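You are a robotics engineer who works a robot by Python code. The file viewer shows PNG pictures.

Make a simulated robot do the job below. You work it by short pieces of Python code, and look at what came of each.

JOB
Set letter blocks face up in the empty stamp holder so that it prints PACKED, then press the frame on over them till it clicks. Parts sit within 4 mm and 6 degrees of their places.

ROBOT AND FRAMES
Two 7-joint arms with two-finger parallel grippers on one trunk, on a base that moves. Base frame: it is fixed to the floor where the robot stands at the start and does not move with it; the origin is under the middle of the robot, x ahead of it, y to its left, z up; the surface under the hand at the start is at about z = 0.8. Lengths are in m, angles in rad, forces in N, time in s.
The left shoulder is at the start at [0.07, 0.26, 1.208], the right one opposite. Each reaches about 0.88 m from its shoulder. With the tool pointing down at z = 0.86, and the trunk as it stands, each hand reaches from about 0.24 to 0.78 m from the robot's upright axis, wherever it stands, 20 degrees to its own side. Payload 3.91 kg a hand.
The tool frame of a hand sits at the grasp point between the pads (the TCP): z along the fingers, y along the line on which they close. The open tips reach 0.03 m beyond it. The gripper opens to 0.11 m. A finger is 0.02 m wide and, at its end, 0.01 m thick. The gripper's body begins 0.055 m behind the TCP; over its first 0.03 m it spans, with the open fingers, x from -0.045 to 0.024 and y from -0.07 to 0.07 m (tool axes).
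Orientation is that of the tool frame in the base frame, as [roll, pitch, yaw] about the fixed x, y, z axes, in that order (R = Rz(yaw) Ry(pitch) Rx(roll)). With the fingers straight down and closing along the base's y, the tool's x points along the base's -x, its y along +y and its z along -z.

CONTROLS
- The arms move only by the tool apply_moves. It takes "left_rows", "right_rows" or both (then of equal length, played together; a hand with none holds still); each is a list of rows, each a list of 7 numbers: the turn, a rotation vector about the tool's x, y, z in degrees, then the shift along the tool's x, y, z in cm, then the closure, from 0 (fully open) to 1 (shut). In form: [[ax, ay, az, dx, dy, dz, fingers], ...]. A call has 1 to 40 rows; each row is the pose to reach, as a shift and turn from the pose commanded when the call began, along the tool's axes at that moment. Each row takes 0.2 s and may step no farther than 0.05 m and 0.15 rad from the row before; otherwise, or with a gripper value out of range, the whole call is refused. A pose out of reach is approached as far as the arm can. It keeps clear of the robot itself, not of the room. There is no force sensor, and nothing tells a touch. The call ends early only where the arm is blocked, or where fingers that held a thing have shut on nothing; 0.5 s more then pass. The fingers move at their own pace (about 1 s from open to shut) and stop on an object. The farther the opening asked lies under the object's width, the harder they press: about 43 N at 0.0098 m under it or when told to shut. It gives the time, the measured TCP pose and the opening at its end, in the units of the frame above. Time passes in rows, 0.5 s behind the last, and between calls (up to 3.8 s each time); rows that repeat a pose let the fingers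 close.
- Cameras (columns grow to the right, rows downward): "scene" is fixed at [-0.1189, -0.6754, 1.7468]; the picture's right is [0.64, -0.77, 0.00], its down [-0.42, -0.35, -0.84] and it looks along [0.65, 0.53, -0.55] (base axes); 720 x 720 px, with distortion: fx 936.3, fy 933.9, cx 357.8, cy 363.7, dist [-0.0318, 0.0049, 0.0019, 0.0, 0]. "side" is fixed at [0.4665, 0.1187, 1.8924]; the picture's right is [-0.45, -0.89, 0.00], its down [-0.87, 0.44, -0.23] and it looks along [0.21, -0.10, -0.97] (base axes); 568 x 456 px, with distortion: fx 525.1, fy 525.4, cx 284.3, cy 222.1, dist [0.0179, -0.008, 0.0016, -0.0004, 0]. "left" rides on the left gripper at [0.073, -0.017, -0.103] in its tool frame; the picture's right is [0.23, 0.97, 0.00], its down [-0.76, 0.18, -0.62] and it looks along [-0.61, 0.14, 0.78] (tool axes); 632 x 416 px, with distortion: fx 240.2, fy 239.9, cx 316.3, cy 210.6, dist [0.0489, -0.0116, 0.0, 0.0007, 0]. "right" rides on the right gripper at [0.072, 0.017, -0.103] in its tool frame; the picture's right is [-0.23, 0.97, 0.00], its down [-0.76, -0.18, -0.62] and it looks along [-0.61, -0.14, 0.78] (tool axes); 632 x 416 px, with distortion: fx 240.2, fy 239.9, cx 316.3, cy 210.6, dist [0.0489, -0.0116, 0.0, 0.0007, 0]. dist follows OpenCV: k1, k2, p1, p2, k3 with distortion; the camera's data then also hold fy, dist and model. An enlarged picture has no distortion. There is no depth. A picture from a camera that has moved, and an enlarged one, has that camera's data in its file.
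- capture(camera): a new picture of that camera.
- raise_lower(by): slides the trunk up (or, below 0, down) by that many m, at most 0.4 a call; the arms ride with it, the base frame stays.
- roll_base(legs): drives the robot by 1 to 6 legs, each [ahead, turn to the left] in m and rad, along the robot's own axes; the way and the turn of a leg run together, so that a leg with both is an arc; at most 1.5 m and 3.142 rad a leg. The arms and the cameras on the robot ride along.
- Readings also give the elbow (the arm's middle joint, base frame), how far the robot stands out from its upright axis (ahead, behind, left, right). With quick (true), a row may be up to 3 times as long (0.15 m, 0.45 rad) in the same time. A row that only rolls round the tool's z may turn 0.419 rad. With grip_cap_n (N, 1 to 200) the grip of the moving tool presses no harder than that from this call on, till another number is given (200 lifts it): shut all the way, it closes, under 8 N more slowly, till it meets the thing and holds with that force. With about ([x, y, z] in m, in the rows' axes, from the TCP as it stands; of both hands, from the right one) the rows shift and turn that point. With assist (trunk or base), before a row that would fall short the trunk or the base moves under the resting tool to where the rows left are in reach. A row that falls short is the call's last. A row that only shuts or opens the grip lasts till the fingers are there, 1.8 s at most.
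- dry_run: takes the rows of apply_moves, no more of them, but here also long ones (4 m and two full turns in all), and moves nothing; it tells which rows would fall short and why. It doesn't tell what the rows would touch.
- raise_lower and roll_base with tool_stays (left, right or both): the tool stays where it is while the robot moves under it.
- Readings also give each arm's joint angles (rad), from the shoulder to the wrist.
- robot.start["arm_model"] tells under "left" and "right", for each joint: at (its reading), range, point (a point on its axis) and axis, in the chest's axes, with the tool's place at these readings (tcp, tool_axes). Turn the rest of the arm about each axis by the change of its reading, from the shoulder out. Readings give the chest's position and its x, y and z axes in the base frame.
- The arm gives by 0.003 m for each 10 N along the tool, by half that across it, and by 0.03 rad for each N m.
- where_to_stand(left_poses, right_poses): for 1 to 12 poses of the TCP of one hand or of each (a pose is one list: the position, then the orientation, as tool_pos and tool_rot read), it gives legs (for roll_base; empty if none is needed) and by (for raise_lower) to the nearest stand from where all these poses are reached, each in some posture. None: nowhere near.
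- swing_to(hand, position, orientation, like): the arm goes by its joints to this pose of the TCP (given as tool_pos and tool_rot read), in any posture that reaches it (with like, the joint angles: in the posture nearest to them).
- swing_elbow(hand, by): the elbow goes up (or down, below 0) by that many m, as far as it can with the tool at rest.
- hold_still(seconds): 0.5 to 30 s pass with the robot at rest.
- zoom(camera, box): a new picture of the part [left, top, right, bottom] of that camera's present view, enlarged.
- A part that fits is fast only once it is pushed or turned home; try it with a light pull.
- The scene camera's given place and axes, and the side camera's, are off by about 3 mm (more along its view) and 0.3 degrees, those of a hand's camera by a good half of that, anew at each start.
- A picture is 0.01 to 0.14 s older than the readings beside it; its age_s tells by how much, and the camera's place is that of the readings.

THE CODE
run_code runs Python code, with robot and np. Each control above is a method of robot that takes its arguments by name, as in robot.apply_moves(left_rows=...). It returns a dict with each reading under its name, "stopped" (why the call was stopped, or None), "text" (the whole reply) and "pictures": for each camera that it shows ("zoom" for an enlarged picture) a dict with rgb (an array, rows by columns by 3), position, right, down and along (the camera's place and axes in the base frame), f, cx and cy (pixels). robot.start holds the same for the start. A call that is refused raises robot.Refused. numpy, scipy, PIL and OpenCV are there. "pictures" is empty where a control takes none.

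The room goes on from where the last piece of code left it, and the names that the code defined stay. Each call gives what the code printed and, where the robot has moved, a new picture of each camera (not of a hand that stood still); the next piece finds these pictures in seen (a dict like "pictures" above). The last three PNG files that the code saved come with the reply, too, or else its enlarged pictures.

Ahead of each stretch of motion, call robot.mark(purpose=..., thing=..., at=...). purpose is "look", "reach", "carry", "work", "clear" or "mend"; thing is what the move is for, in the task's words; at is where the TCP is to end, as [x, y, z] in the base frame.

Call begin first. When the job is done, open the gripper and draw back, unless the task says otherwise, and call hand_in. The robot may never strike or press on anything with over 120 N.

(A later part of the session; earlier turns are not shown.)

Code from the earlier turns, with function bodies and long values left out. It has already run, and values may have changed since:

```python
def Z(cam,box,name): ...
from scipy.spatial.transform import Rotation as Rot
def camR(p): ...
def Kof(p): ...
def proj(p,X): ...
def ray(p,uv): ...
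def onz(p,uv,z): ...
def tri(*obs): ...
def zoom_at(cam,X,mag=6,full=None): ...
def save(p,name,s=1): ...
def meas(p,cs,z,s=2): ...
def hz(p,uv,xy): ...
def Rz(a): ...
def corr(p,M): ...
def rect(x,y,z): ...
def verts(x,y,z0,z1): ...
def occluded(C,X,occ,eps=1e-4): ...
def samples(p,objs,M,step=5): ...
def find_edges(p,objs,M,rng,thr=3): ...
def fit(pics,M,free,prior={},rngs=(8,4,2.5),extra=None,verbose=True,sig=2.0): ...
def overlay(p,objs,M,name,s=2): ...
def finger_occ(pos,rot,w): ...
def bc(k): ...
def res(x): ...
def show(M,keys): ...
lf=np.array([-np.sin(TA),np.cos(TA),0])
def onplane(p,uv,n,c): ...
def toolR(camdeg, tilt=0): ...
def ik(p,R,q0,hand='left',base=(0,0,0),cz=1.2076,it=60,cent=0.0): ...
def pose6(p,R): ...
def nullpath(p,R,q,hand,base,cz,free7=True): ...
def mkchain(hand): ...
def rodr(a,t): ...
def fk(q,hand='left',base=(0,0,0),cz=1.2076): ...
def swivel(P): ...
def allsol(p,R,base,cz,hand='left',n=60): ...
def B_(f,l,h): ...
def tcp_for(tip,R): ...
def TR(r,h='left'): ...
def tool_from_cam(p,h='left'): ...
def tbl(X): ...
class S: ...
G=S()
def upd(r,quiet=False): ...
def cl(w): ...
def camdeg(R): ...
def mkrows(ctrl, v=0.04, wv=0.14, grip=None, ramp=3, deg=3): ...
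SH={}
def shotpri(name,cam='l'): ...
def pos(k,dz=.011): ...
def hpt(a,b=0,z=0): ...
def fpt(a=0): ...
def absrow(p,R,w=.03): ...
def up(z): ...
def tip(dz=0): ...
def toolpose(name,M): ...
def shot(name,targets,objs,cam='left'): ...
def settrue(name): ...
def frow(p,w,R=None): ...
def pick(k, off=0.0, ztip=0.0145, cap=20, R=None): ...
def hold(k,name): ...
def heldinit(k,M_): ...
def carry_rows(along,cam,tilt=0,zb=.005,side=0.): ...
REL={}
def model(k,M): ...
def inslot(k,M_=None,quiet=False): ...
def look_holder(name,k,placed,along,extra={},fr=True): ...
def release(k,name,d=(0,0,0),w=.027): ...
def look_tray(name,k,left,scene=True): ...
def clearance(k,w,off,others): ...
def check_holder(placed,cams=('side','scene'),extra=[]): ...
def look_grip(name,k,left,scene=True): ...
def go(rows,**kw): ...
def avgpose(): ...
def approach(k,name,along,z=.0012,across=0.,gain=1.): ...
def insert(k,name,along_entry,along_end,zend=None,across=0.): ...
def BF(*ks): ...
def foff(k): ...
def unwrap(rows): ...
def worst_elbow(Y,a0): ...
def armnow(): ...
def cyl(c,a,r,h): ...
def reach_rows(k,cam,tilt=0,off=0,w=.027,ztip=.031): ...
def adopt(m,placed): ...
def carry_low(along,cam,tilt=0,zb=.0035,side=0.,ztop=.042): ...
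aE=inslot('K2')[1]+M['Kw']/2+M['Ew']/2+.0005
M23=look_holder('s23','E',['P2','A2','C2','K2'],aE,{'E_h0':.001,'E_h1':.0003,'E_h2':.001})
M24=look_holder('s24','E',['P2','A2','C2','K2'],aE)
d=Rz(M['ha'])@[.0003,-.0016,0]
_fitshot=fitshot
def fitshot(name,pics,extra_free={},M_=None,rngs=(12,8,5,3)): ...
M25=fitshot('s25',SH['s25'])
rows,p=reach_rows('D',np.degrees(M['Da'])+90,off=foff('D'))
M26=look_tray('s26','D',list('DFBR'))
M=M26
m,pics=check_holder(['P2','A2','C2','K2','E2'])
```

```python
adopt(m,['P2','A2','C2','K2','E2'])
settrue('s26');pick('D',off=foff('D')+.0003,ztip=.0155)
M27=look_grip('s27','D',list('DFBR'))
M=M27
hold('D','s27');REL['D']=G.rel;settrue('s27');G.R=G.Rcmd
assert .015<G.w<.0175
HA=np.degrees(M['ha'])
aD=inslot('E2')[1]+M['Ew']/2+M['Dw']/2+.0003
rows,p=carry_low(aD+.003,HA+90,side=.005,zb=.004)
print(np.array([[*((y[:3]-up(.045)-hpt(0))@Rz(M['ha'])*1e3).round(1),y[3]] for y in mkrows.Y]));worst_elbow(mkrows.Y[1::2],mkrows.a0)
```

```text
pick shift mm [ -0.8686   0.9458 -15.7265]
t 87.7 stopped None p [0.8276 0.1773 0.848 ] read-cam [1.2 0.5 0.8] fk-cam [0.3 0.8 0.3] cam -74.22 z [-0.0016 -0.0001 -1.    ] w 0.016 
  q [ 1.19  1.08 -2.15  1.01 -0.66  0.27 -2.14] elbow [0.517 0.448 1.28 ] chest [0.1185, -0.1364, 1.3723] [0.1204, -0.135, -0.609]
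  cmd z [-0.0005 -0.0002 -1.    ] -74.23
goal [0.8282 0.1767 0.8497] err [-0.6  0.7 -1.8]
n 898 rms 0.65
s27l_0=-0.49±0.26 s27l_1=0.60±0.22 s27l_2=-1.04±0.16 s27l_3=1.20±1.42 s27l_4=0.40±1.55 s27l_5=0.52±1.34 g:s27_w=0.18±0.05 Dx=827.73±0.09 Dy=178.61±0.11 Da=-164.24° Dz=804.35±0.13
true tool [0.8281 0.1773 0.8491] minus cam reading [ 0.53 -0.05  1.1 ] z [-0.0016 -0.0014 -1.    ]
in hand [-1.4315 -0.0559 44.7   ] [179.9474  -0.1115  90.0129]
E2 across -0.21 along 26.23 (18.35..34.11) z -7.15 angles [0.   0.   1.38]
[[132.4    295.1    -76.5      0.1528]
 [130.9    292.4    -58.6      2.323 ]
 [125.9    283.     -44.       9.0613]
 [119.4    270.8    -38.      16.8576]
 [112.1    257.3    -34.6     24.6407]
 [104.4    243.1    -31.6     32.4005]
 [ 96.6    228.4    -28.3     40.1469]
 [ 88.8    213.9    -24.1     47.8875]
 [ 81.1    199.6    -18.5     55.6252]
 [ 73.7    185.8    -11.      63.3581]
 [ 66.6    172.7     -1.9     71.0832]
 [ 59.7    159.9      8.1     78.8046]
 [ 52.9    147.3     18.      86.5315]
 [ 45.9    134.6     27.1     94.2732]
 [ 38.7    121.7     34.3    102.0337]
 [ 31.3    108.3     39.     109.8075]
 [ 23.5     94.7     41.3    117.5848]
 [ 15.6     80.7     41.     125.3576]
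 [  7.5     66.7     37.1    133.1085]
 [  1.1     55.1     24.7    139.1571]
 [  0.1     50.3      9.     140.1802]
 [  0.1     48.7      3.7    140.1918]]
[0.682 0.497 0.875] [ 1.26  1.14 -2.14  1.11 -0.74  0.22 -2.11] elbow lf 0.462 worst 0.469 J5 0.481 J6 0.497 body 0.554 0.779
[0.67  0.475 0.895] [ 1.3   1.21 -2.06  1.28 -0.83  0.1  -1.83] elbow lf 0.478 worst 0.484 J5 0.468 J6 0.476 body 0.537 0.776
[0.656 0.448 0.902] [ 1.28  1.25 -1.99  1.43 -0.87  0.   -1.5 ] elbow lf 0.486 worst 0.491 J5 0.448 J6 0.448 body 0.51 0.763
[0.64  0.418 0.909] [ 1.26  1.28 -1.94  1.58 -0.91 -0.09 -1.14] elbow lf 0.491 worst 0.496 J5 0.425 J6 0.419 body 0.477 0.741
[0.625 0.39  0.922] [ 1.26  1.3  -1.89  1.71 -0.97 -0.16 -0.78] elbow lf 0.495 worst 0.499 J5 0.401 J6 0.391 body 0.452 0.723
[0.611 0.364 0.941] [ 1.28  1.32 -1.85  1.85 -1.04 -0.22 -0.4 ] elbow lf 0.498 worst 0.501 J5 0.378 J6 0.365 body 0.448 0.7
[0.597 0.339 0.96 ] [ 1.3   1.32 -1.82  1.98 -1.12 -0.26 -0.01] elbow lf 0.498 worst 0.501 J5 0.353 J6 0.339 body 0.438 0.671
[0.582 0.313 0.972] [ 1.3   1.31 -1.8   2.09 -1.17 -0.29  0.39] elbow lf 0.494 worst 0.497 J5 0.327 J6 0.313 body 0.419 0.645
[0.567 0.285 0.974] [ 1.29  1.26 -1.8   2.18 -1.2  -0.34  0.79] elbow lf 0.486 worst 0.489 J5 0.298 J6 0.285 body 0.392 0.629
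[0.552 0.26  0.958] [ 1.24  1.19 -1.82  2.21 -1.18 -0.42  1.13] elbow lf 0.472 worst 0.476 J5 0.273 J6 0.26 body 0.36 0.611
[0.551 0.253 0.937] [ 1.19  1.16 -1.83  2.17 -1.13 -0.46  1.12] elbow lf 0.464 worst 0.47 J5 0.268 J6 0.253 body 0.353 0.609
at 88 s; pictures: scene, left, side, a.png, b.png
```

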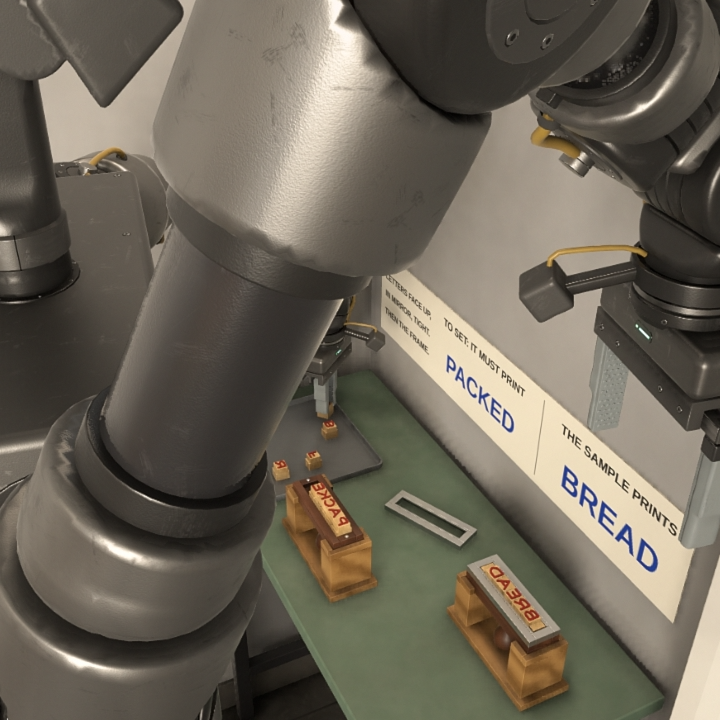

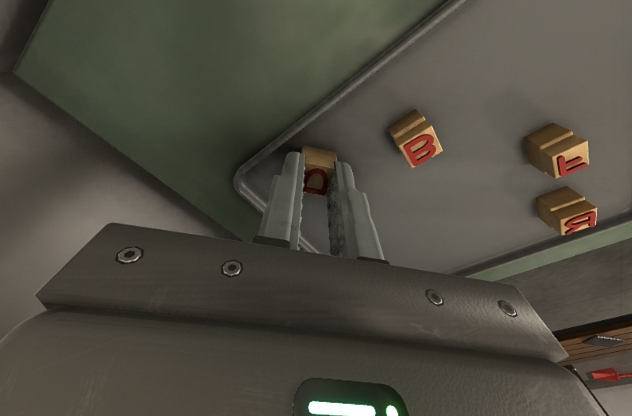

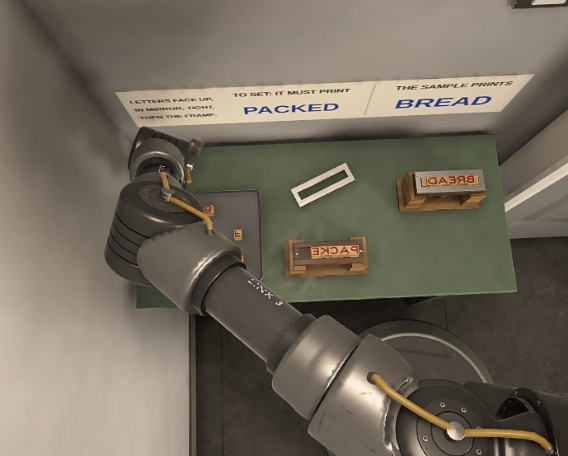

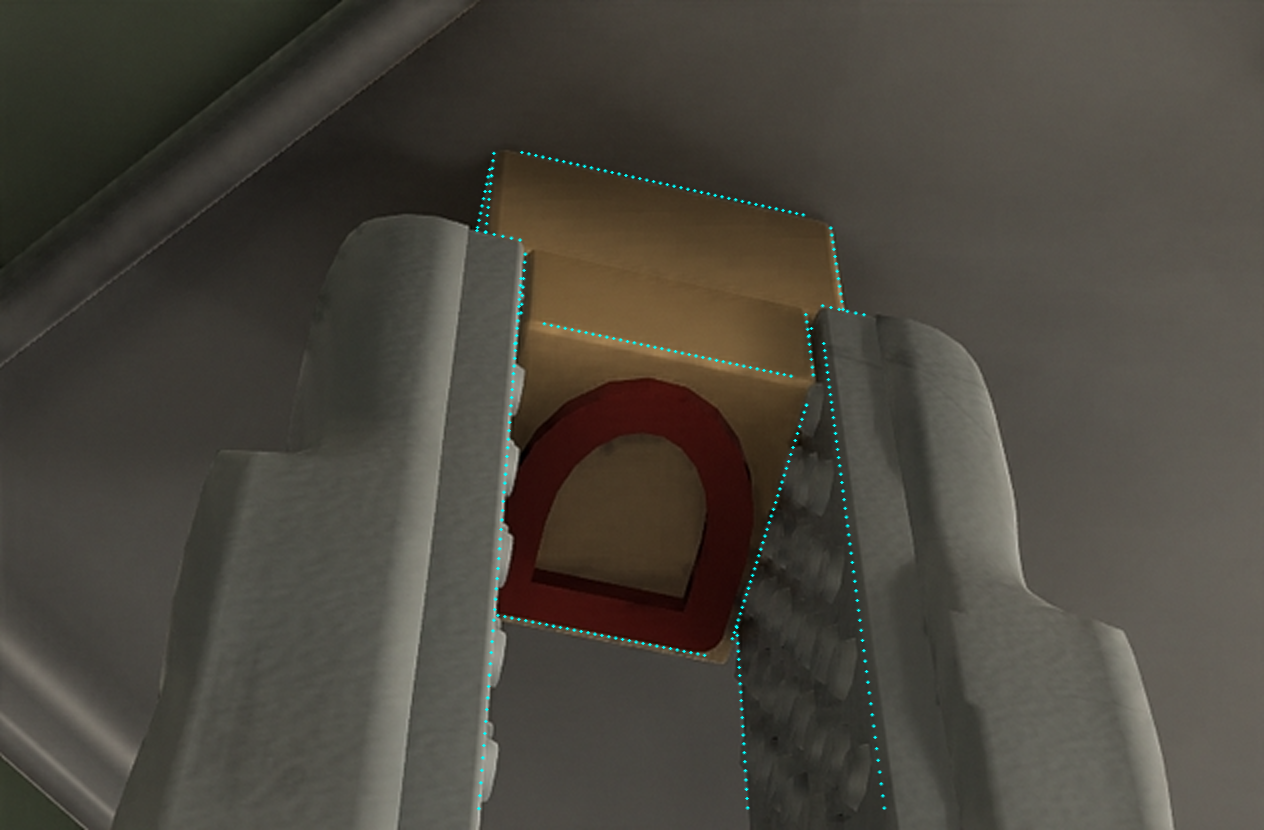

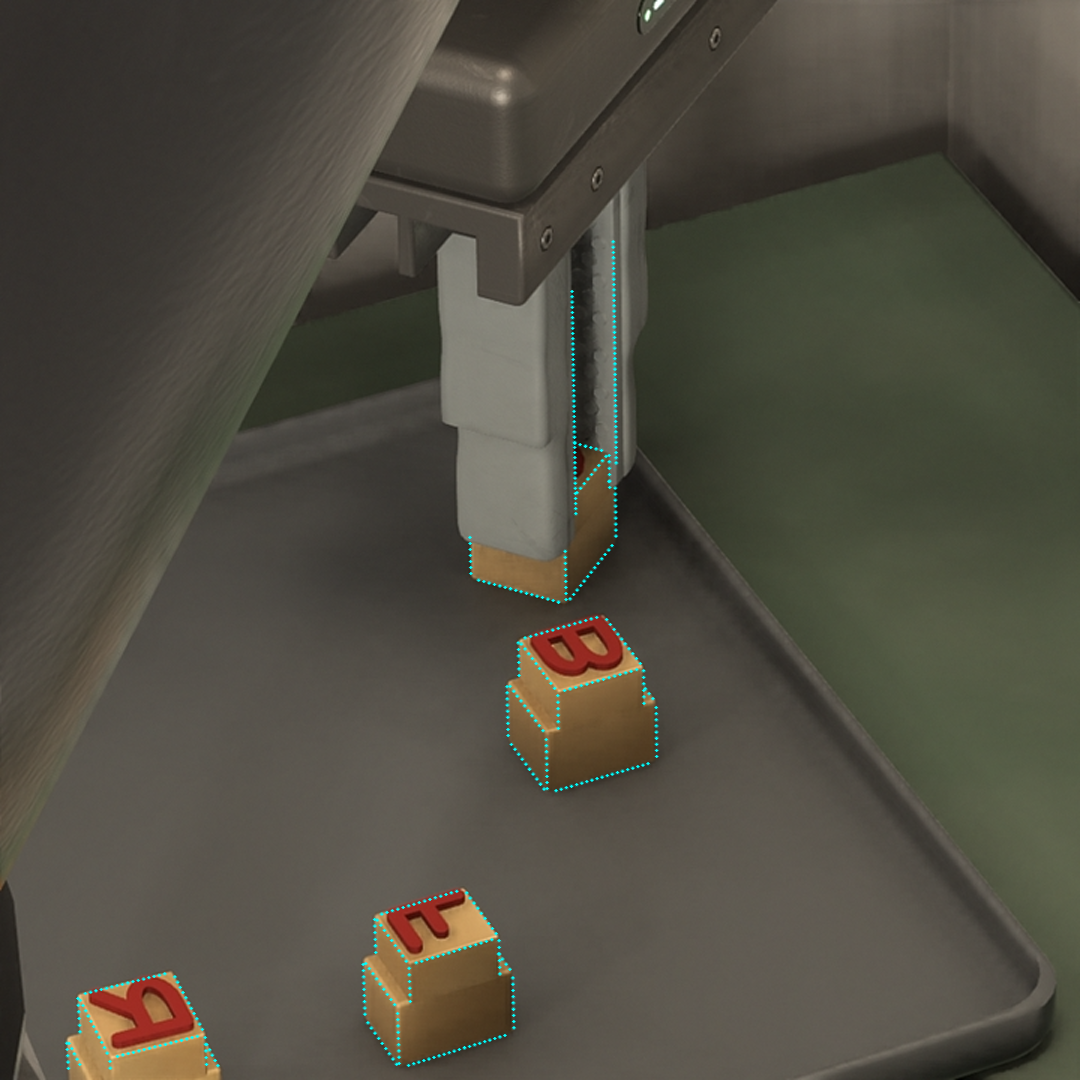

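```python
robot.mark(purpose='carry',thing='letter block D',at=list(p-up(.011)-.003*lf))
go(rows);print('goal',p)
PL=['P2','A2','C2','K2','E2']
M28=look_holder('s28','D',PL,aD,{'D_h0':.0005,'D_h1':.0003,'D_h2':.0005})
```

```text
t 92.6 stopped None p [0.6062 0.0057 0.9356] read-cam [-0.9 -0.3  0.2] fk-cam [-1.1  0.7  0.2] cam 65.68 z [ 0.0018 -0.0012 -1.    ] w 0.0161 
  q [ 1.24  1.15 -1.9   2.17 -1.1  -0.46  1.12] elbow [0.509 0.462 1.304] chest [0.1184, -0.1363, 1.3724] [0.1204, -0.135, -0.609]
  cmd z [ 0.0004 -0.0002 -1.    ] 65.91
goal [0.6067 0.0061 0.937 ]
n 1673 rms 0.72
s28l_0=-1.05±0.13 s28l_1=0.82±0.22 s28l_2=-0.70±0.17 s28l_3=-0.18±1.21 s28l_4=-1.14±0.68 s28l_5=-0.63±0.91 g:s28_w=-0.09±0.04 D_h0=0.03±0.09 D_h1=-0.05±0.04 D_h2=-0.37±0.18
true tool [0.605  0.0057 0.9366] minus cam reading [-1.23  0.01  1.07] z [ 0.0005 -0.0012 -1.    ]
D@s28 across -1.44 along 46.30 (36.43..56.18) z 3.99 angles [-0.1   0.06 -0.3 ]
P2 across -1.20 along -47.70 (-56.13..-39.27) z -7.12 angles [ 0.    0.   -0.14]
A2 across -0.55 along -29.09 (-39.54..-18.64) z -6.49 angles [ 0.    0.   -0.25]
C2 across -0.27 along -9.62 (-18.46..-0.77) z -6.51 angles [ 0.   0.  -0.2]
K2 across -0.10 along 8.71 (-0.51..17.92) z -6.28 angles [ 0.    0.   -0.46]
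E2 across -0.21 along 26.23 (18.35..34.11) z -7.15 angles [0.   0.   1.38]
at 93 s; pictures: scene, left, side, a.png, b.png
```

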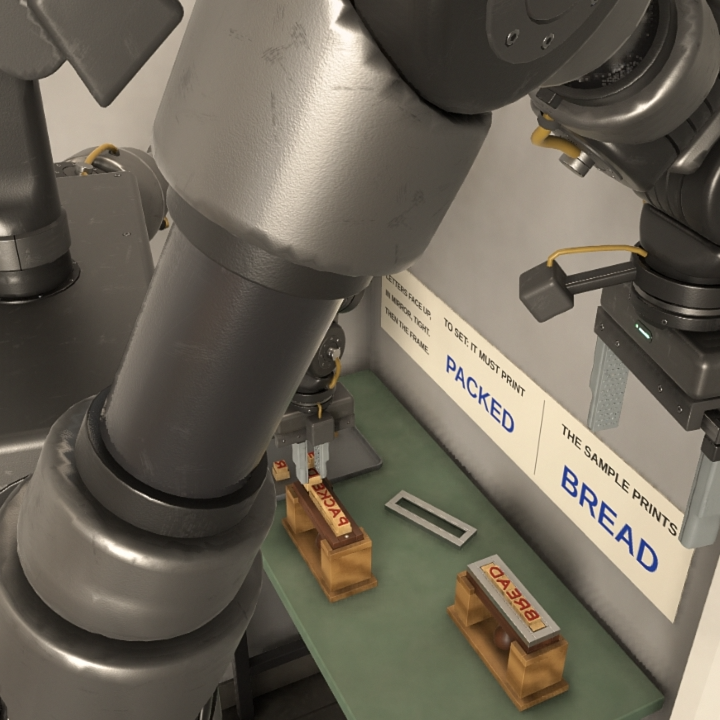

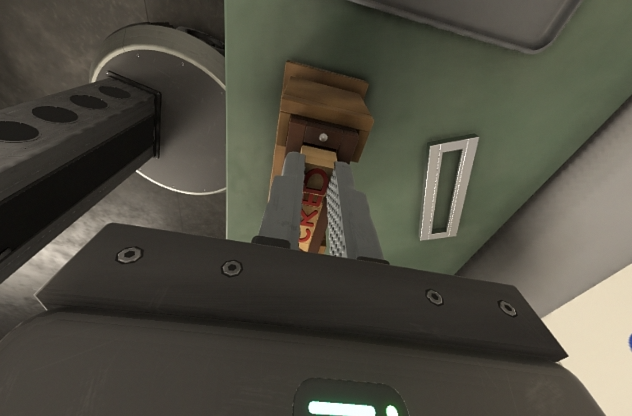

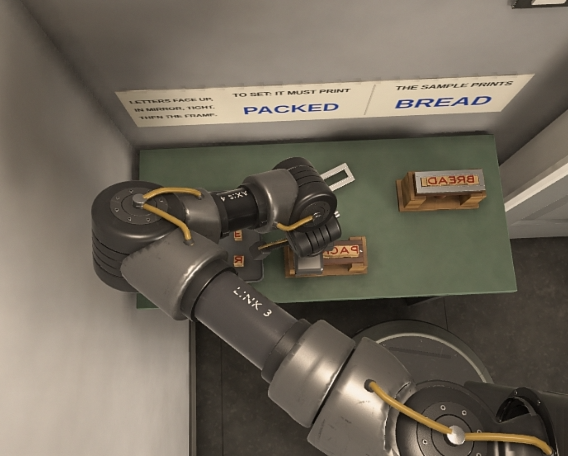

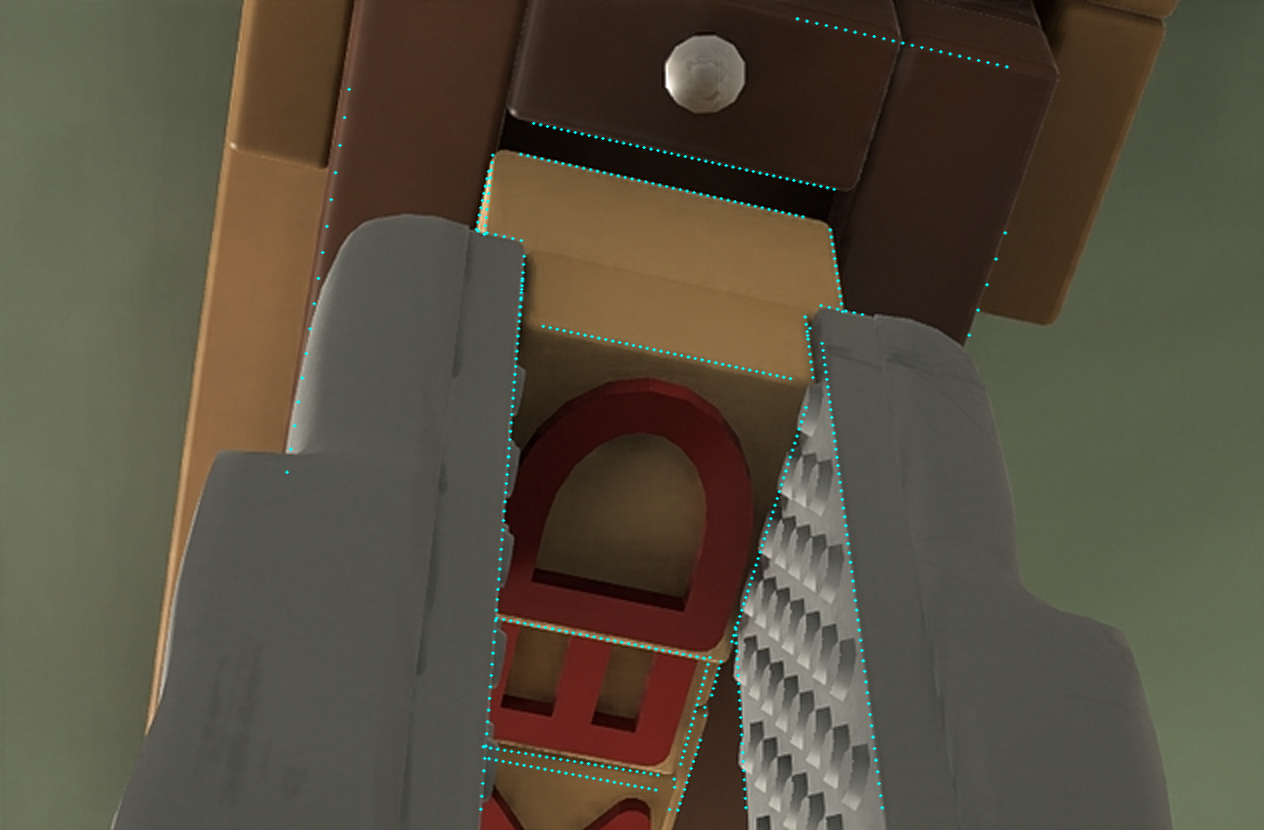

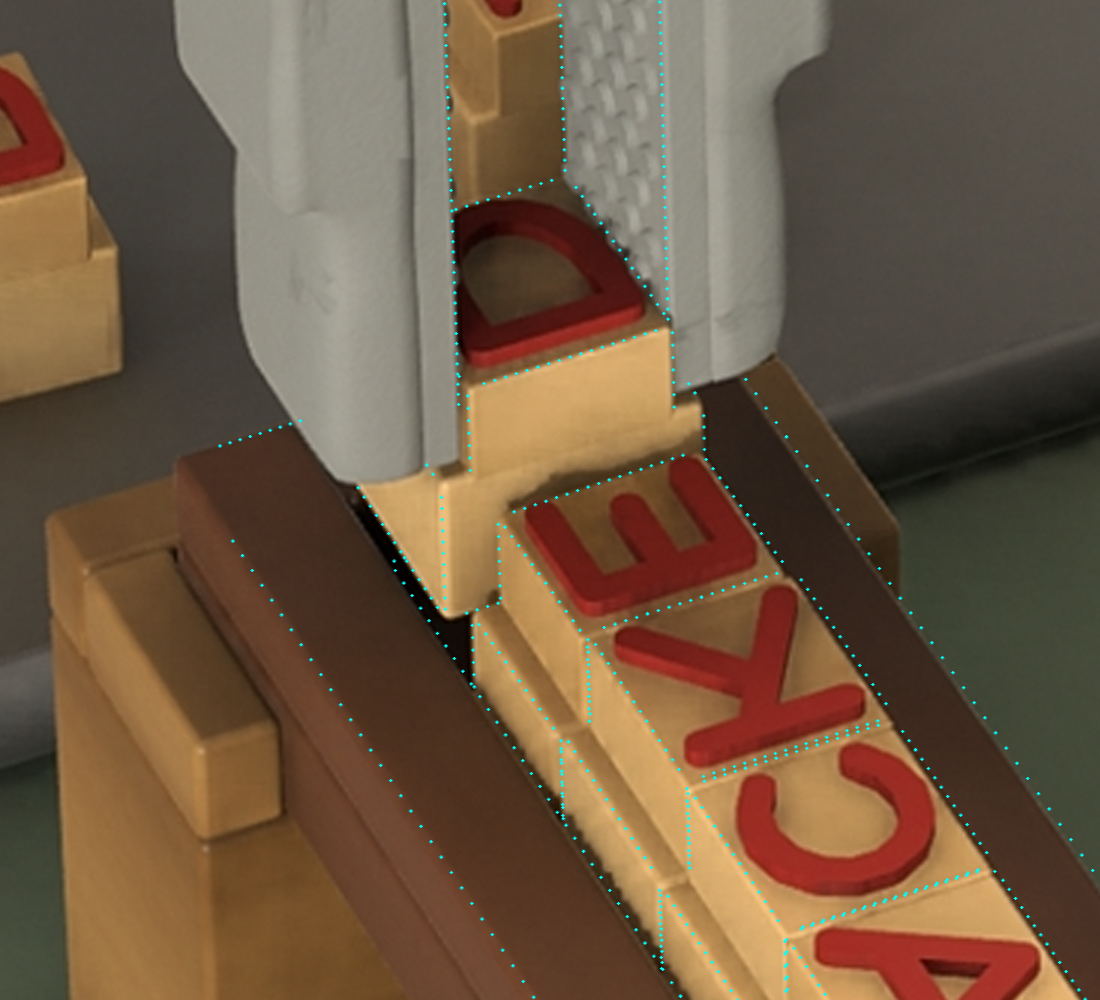

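```python
M=M28
approach('D','s28',.0449,z=.0012,across=-.0001)
M29=look_holder('s29','D',PL,aD)
```

```text
t 93.2 stopped None p [0.6077 0.0034 0.9338] read-cam [-0.2  0.3 -0.7] fk-cam [-0.3  0.8 -0.1] cam 65.74 z [ 0.0004  0.0001 -1.    ] w 0.0161 
  q [ 1.23  1.14 -1.9   2.16 -1.1  -0.46  1.12] elbow [0.509 0.462 1.301] chest [0.1185, -0.1365, 1.3724] [0.1204, -0.135, -0.609]
  cmd z [ 0.0004 -0.0002 -1.    ] 65.88
n 1708 rms 0.72
s29l_0=-1.11±0.10 s29l_1=0.11±0.20 s29l_2=-1.18±0.09 s29l_3=-1.11±1.16 s29l_4=-1.09±0.52 s29l_5=0.62±0.89 g:s29_w=-0.10±0.04
true tool [0.6065 0.0042 0.9349] minus cam reading [-1.12  0.77  1.08] z [-0.0002 -0.0009 -1.    ]
D@s29 across 0.56 along 45.53 (35.66..55.41) z 2.22 angles [-0.11  0.1  -0.3 ]
P2 across -1.20 along -47.70 (-56.13..-39.27) z -7.12 angles [ 0.    0.   -0.14]
A2 across -0.55 along -29.09 (-39.54..-18.64) z -6.49 angles [ 0.    0.   -0.25]
C2 across -0.27 along -9.62 (-18.46..-0.77) z -6.51 angles [ 0.   0.  -0.2]
K2 across -0.10 along 8.71 (-0.51..17.92) z -6.28 angles [ 0.    0.   -0.46]
E2 across -0.21 along 26.23 (18.35..34.11) z -7.15 angles [0.   0.   1.38]
at 93 s; pictures: scene, side, a.png, b.png
```

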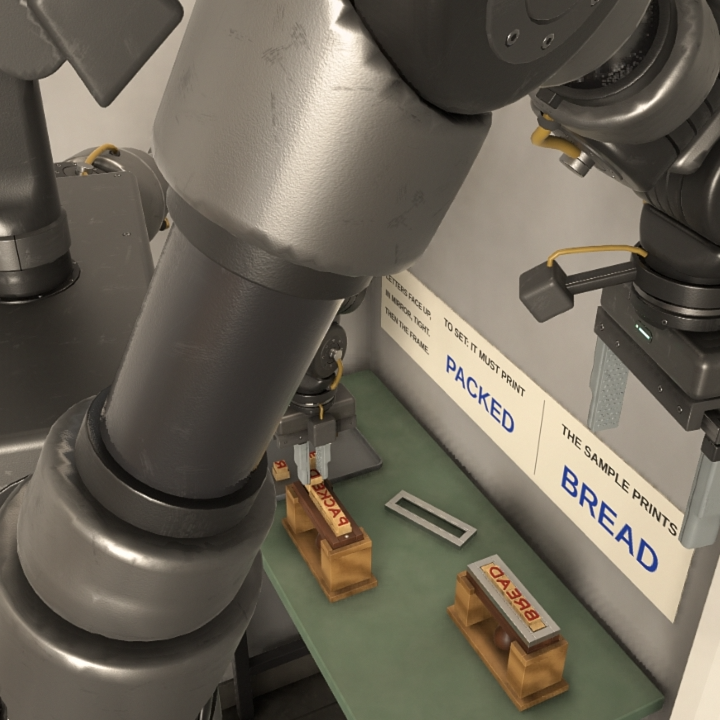

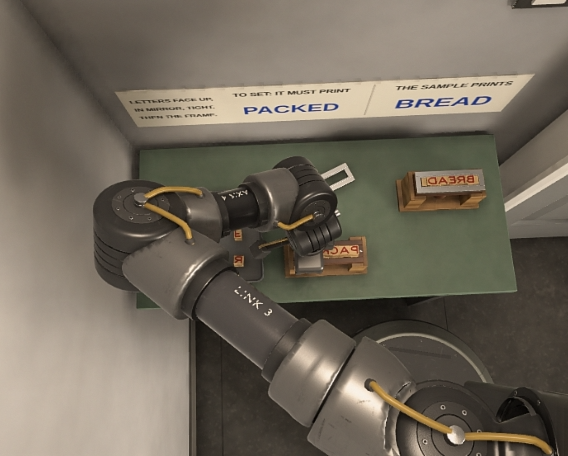

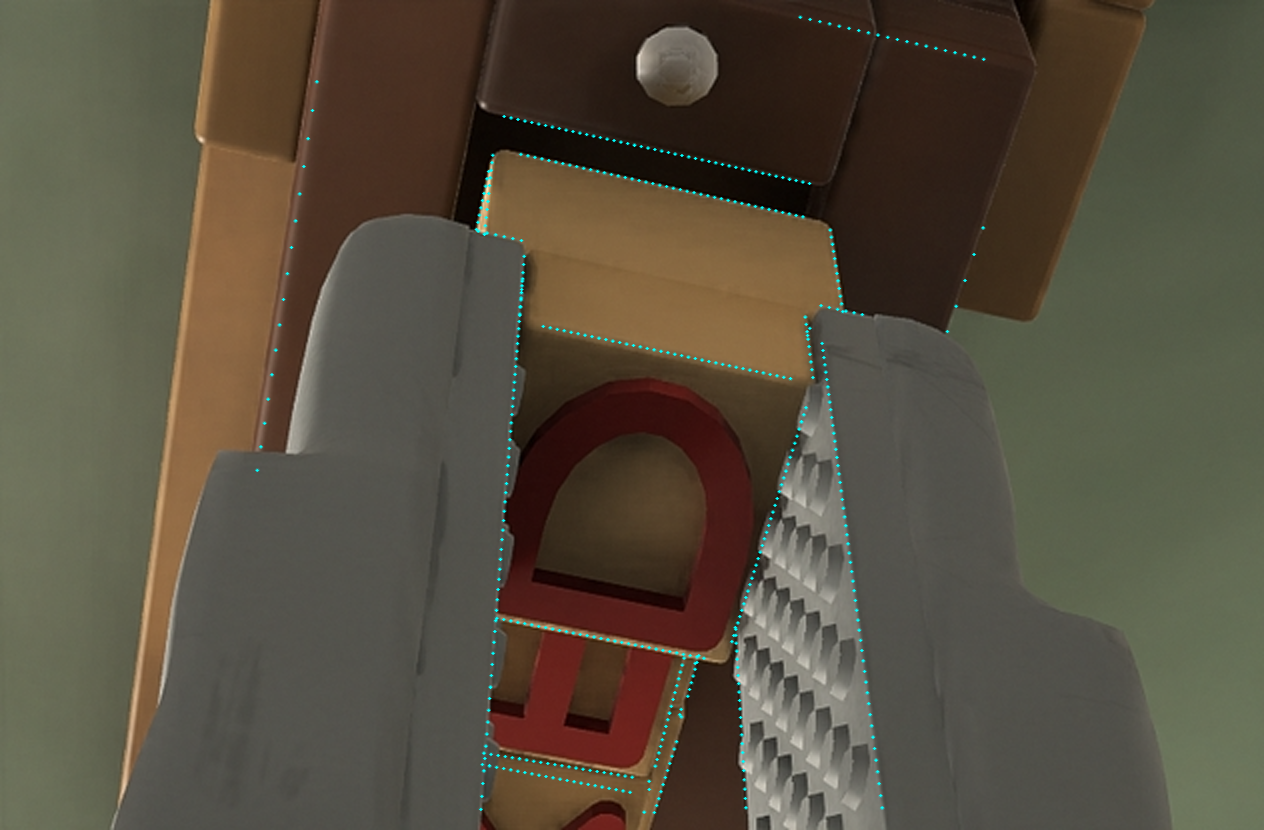

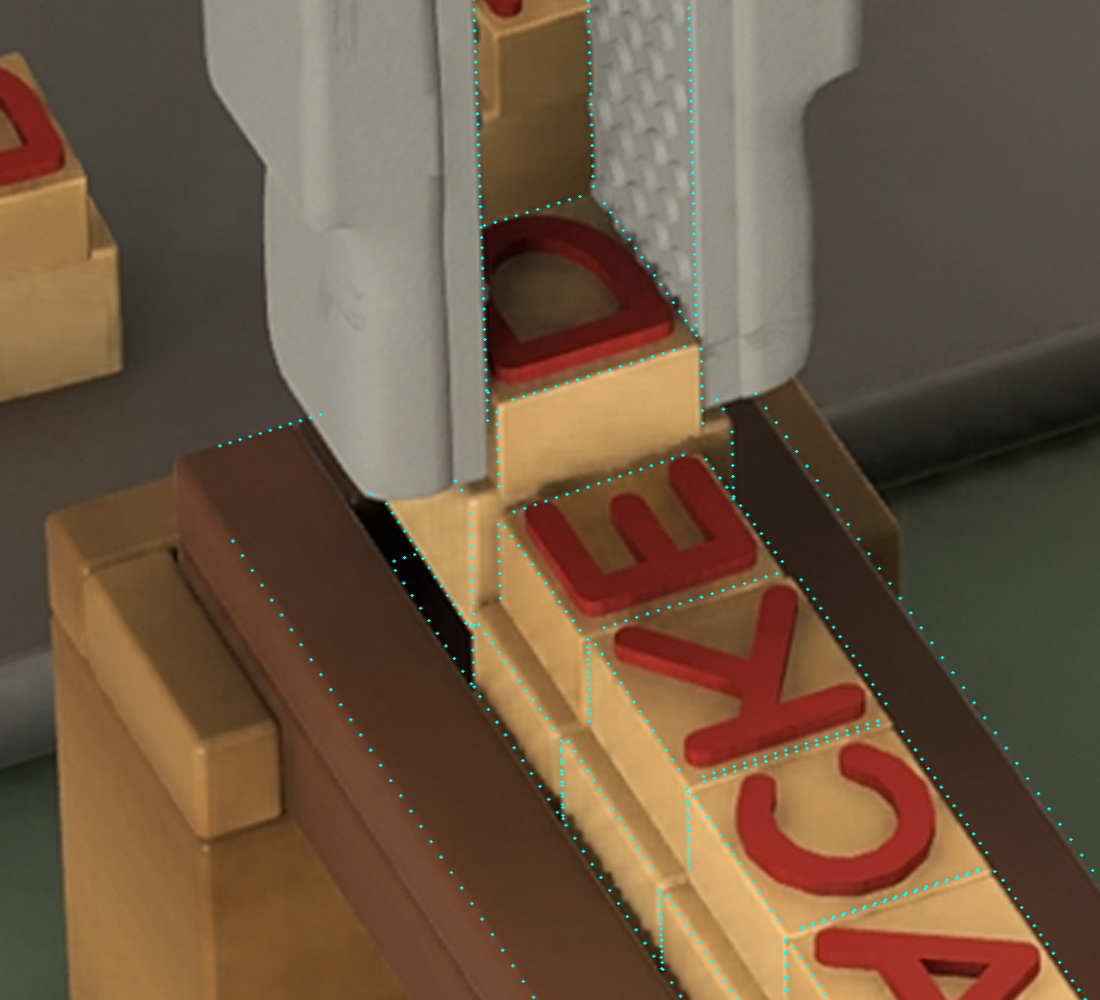

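```python
M=M29
insert('D','s29',.0450,.0443,across=-.0001,zend=-.0067)
M30=look_holder('s30','D',PL,aD)
```

```text
t 94.4 stopped None p [0.6063 0.0027 0.9249] read-cam [-0.5 -0.  -0.1] fk-cam [-0.1 -0.3  0.2] cam 65.73 z [ 0.0035 -0.0001 -1.    ] w 0.0161 
  q [ 1.21  1.13 -1.9   2.14 -1.08 -0.47  1.1 ] elbow [0.512 0.46  1.294] chest [0.1185, -0.1362, 1.3724] [0.1204, -0.135, -0.609]
  cmd z [ 0.001  -0.0001 -1.    ] 65.85
goal [0.6054 0.0034 0.9259]
n 1652 rms 0.76
s30l_0=-0.97±0.12 s30l_1=0.27±0.19 s30l_2=-0.78±0.12 s30l_3=-0.57±1.20 s30l_4=-1.19±0.58 s30l_5=-0.14±0.94 g:s30_w=-0.10±0.04
true tool [0.6052 0.0032 0.9257] minus cam reading [-1.06  0.43  0.82] z [ 0.0024 -0.0004 -1.    ]
D@s30 across -0.14 along 44.09 (34.22..53.97) z -6.97 angles [-0.02 -0.02 -0.28]
P2 across -1.20 along -47.70 (-56.13..-39.27) z -7.12 angles [ 0.    0.   -0.14]
A2 across -0.55 along -29.09 (-39.54..-18.64) z -6.49 angles [ 0.    0.   -0.25]
C2 across -0.27 along -9.62 (-18.46..-0.77) z -6.51 angles [ 0.   0.  -0.2]
K2 across -0.10 along 8.71 (-0.51..17.92) z -6.28 angles [ 0.    0.   -0.46]
E2 across -0.21 along 26.23 (18.35..34.11) z -7.15 angles [0.   0.   1.38]
at 94 s; pictures: scene, left, side, a.png, b.png
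```

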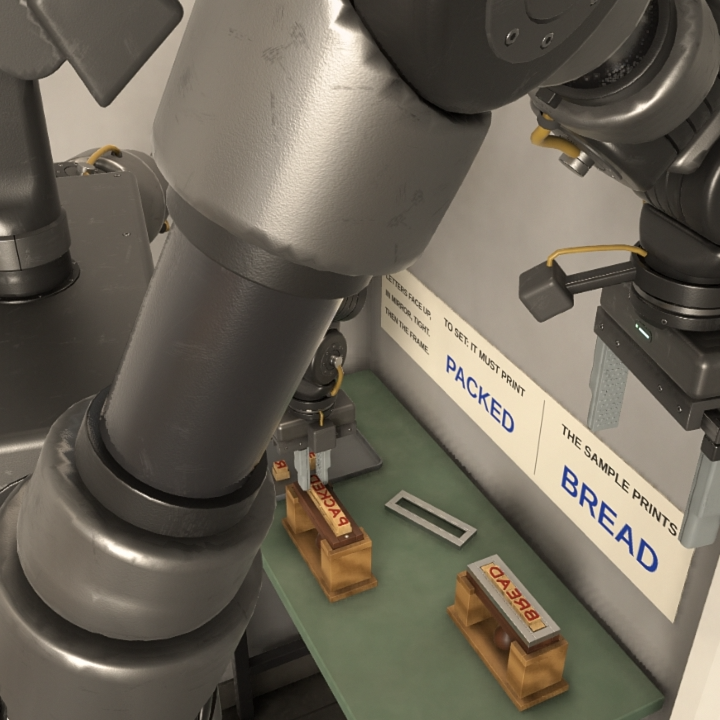

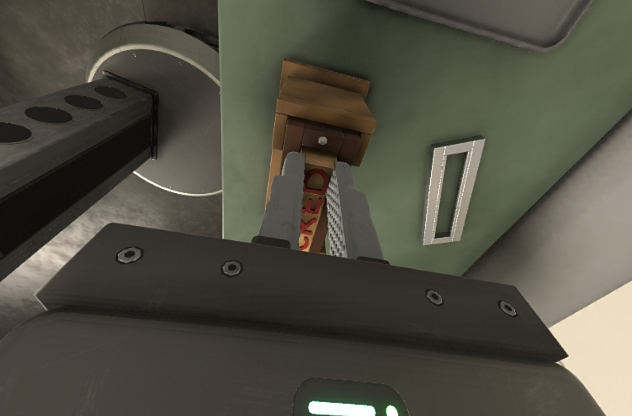

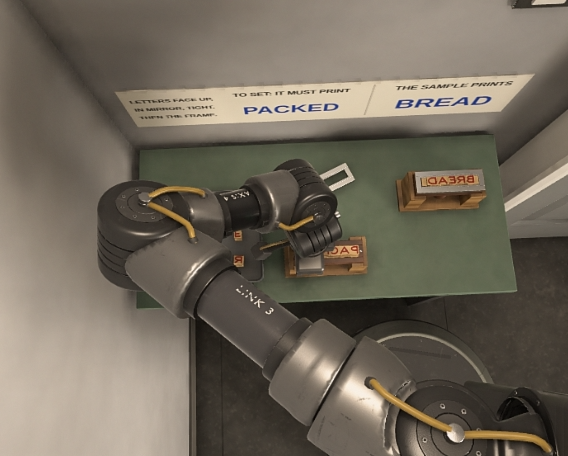

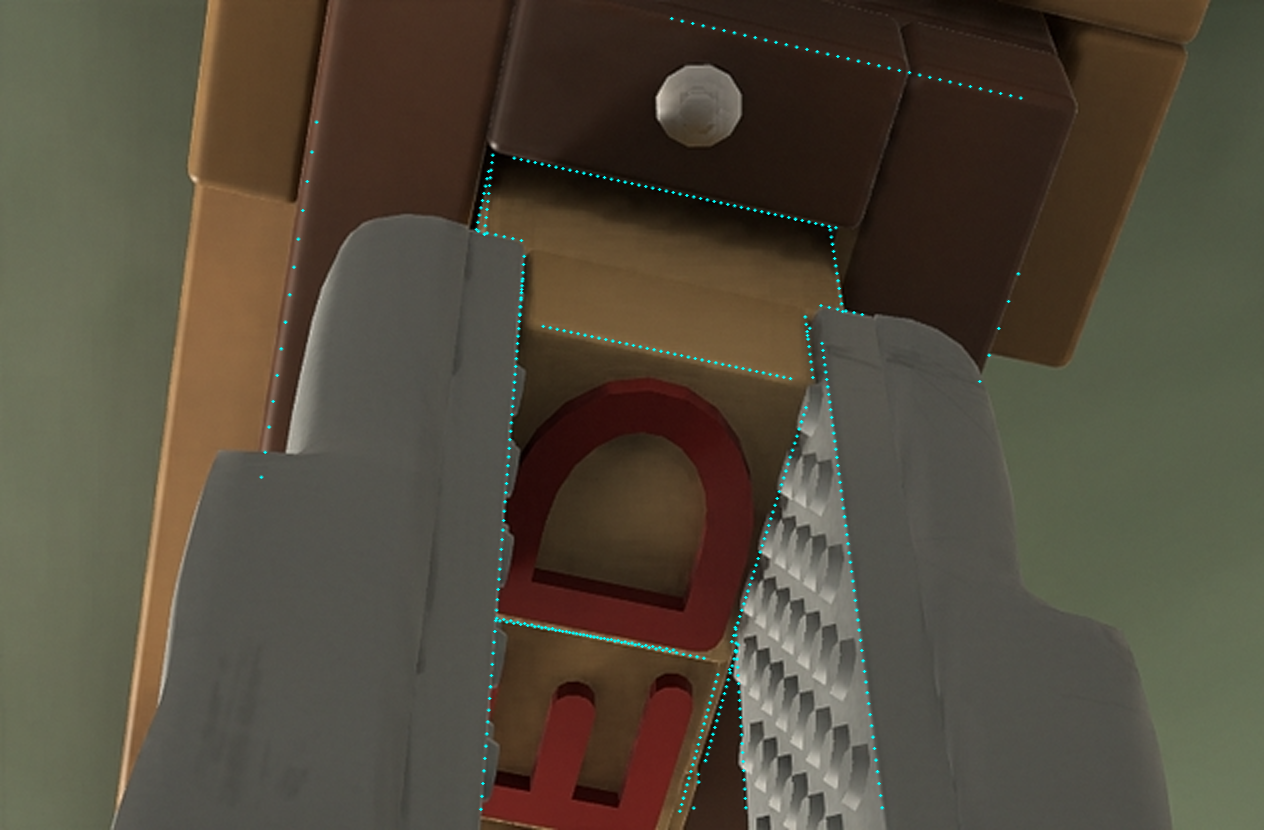

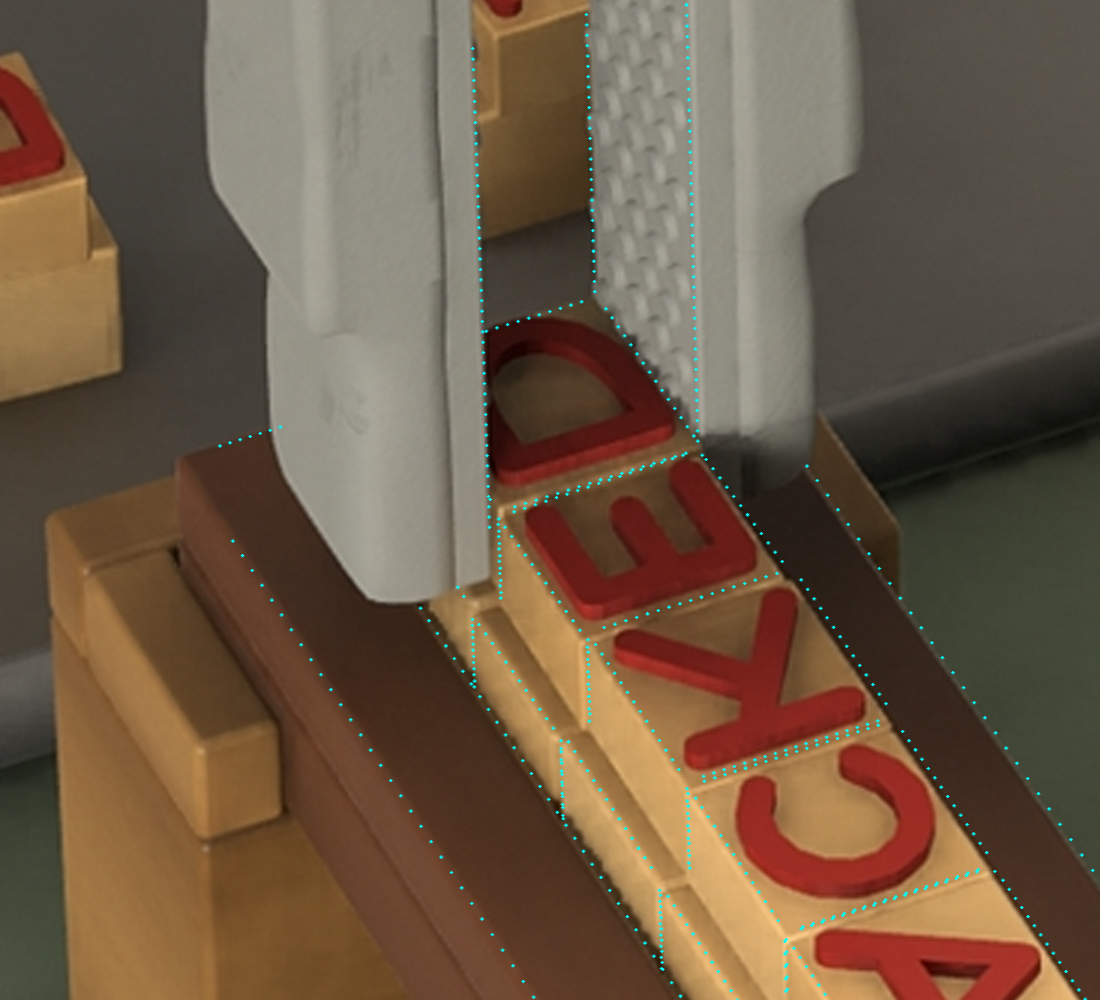

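```python
M=M30
release('D','s30',(0,0,-.0003))
PL=['P2','A2','C2','K2','E2','D2']
avgpose();s=G.p.copy();p=fpt()+up(.0297+.008);da=np.degrees(M['fa'])+90-camdeg(G.R)
rows=mkrows([(s+up(.02),0,0,.04),(np.r_[(s+.5*(p-s))[:2],s[2]+.015],.5*da,0,.058),(p+up(.05),da,0,.058),(p,da,0,.058)],v=.04)
print(np.array([[*((y[:3]-up(.03)-hpt(0))@Rz(M['ha'])*1e3).round(1),y[3],y[5]] for y in mkrows.Y]))
robot.mark(purpose='reach',thing='frame',at=list(p-up(.015)))
go(rows);print('goal',p)
def look_frame(name,extra={}):
    objs=['frame','g:'+name]
    s=shot(name,[(fpt(.035),2.5),(fpt(-.02),3)],objs)+shot(name,[(fpt(),6)],objs,'scene')
    m=fitshot(name,s,extra);overlay(*s[0],m,'a');overlay(*s[2],m,'b',1.5)
    p,R=toolpose(name,m);o,Rf,_,_=model('frame',m);print('frame in tool mm',(o-p)@R*1e3,np.degrees(Rot.from_matrix(R.T@Rf).as_euler('xyz')));return m
M31=look_frame('s31');M=M31
m,pics=check_holder(PL,cams=('scene',));save(pics[0][0],'c',1.5)
```

```text
t 96.0 stopped None p [0.6059 0.0037 0.9442] read-cam [ 0.2 -0.4 -1.7] fk-cam [-0.5 -0.3 -0.1] cam 65.68 z [ 0.0023 -0.0005 -1.    ] w 0.0271 
  q [ 1.25  1.15 -1.88  2.19 -1.13 -0.45  1.15] elbow [0.509 0.462 1.306] chest [0.1181, -0.1365, 1.3724] [0.1204, -0.135, -0.609]
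  cmd z [ 0.0014 -0.     -1.    ] 65.82
[[  3.3     45.      33.4      0.4673   0.0331]
 [ 21.8     39.1     39.4      3.2702   0.0423]
 [ 52.5     29.3     35.5      7.9442   0.0495]
 [ 85.5     18.8     24.1     12.9625   0.054 ]
 [116.6      8.9      6.8     17.679    0.0565]
 [143.2      0.4    -18.2     21.7176   0.0577]
 [157.6     -4.2    -46.      23.918    0.058 ]
 [161.1     -5.4    -64.8     24.4448   0.058 ]
 [161.3     -5.4    -71.2     24.4787   0.058 ]]
t 98.2 stopped None p [ 0.7321 -0.1112  0.8476] read-cam [0.4 2.  0.1] fk-cam [1.6 1.8 1. ] cam 90.31 z [-0.0031 -0.0007 -1.    ] w 0.0581 
  q [ 1.16  0.74 -1.84  1.39 -0.98 -0.2   1.24] elbow [0.589 0.346 1.248] chest [0.1183, -0.1357, 1.3738] [0.1204, -0.135, -0.609]
  cmd z [-0.0005 -0.0003 -1.    ] 90.31
goal [ 0.7319 -0.1091  0.8471]
n 1106 rms 0.46
s31l_0=0.45±0.23 s31l_1=-0.93±0.25 s31l_2=-0.91±0.09 s31l_3=-0.45±1.37 s31l_4=0.52±1.37 s31l_5=0.02±1.17 g:s31_w=0.02±0.06
true tool [ 0.7323 -0.1098  0.8478] minus cam reading [0.21 1.34 0.17] z [-0.0026 -0.0011 -1.    ]
frame in tool mm [ 0.7946 -0.258  38.3675] [-179.9399    0.1496   90.0227]
n 642 rms 0.6
holder moved [0.36 0.1  0.  ] -0.13
P2 across -1.58 along -47.89 (-56.31..-39.46) z -7.04 angles [0.   0.   0.01]
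A2 across -0.64 along -29.08 (-39.53..-18.63) z -6.68 angles [ 0.    0.   -0.15]
C2 across -0.61 along -9.63 (-18.47..-0.78) z -6.61 angles [0.   0.   0.28]
K2 across -0.48 along 8.69 (-0.52..17.91) z -6.39 angles [ 0.    0.   -0.56]
E2 across -0.49 along 26.39 (18.51..34.27) z -7.09 angles [0.   0.   1.33]
D2 across -0.27 along 44.34 (34.47..54.22) z -7.31 angles [0.   0.   0.96]
at 98 s; pictures: scene, left, side, a.png, b.png, c.png
```

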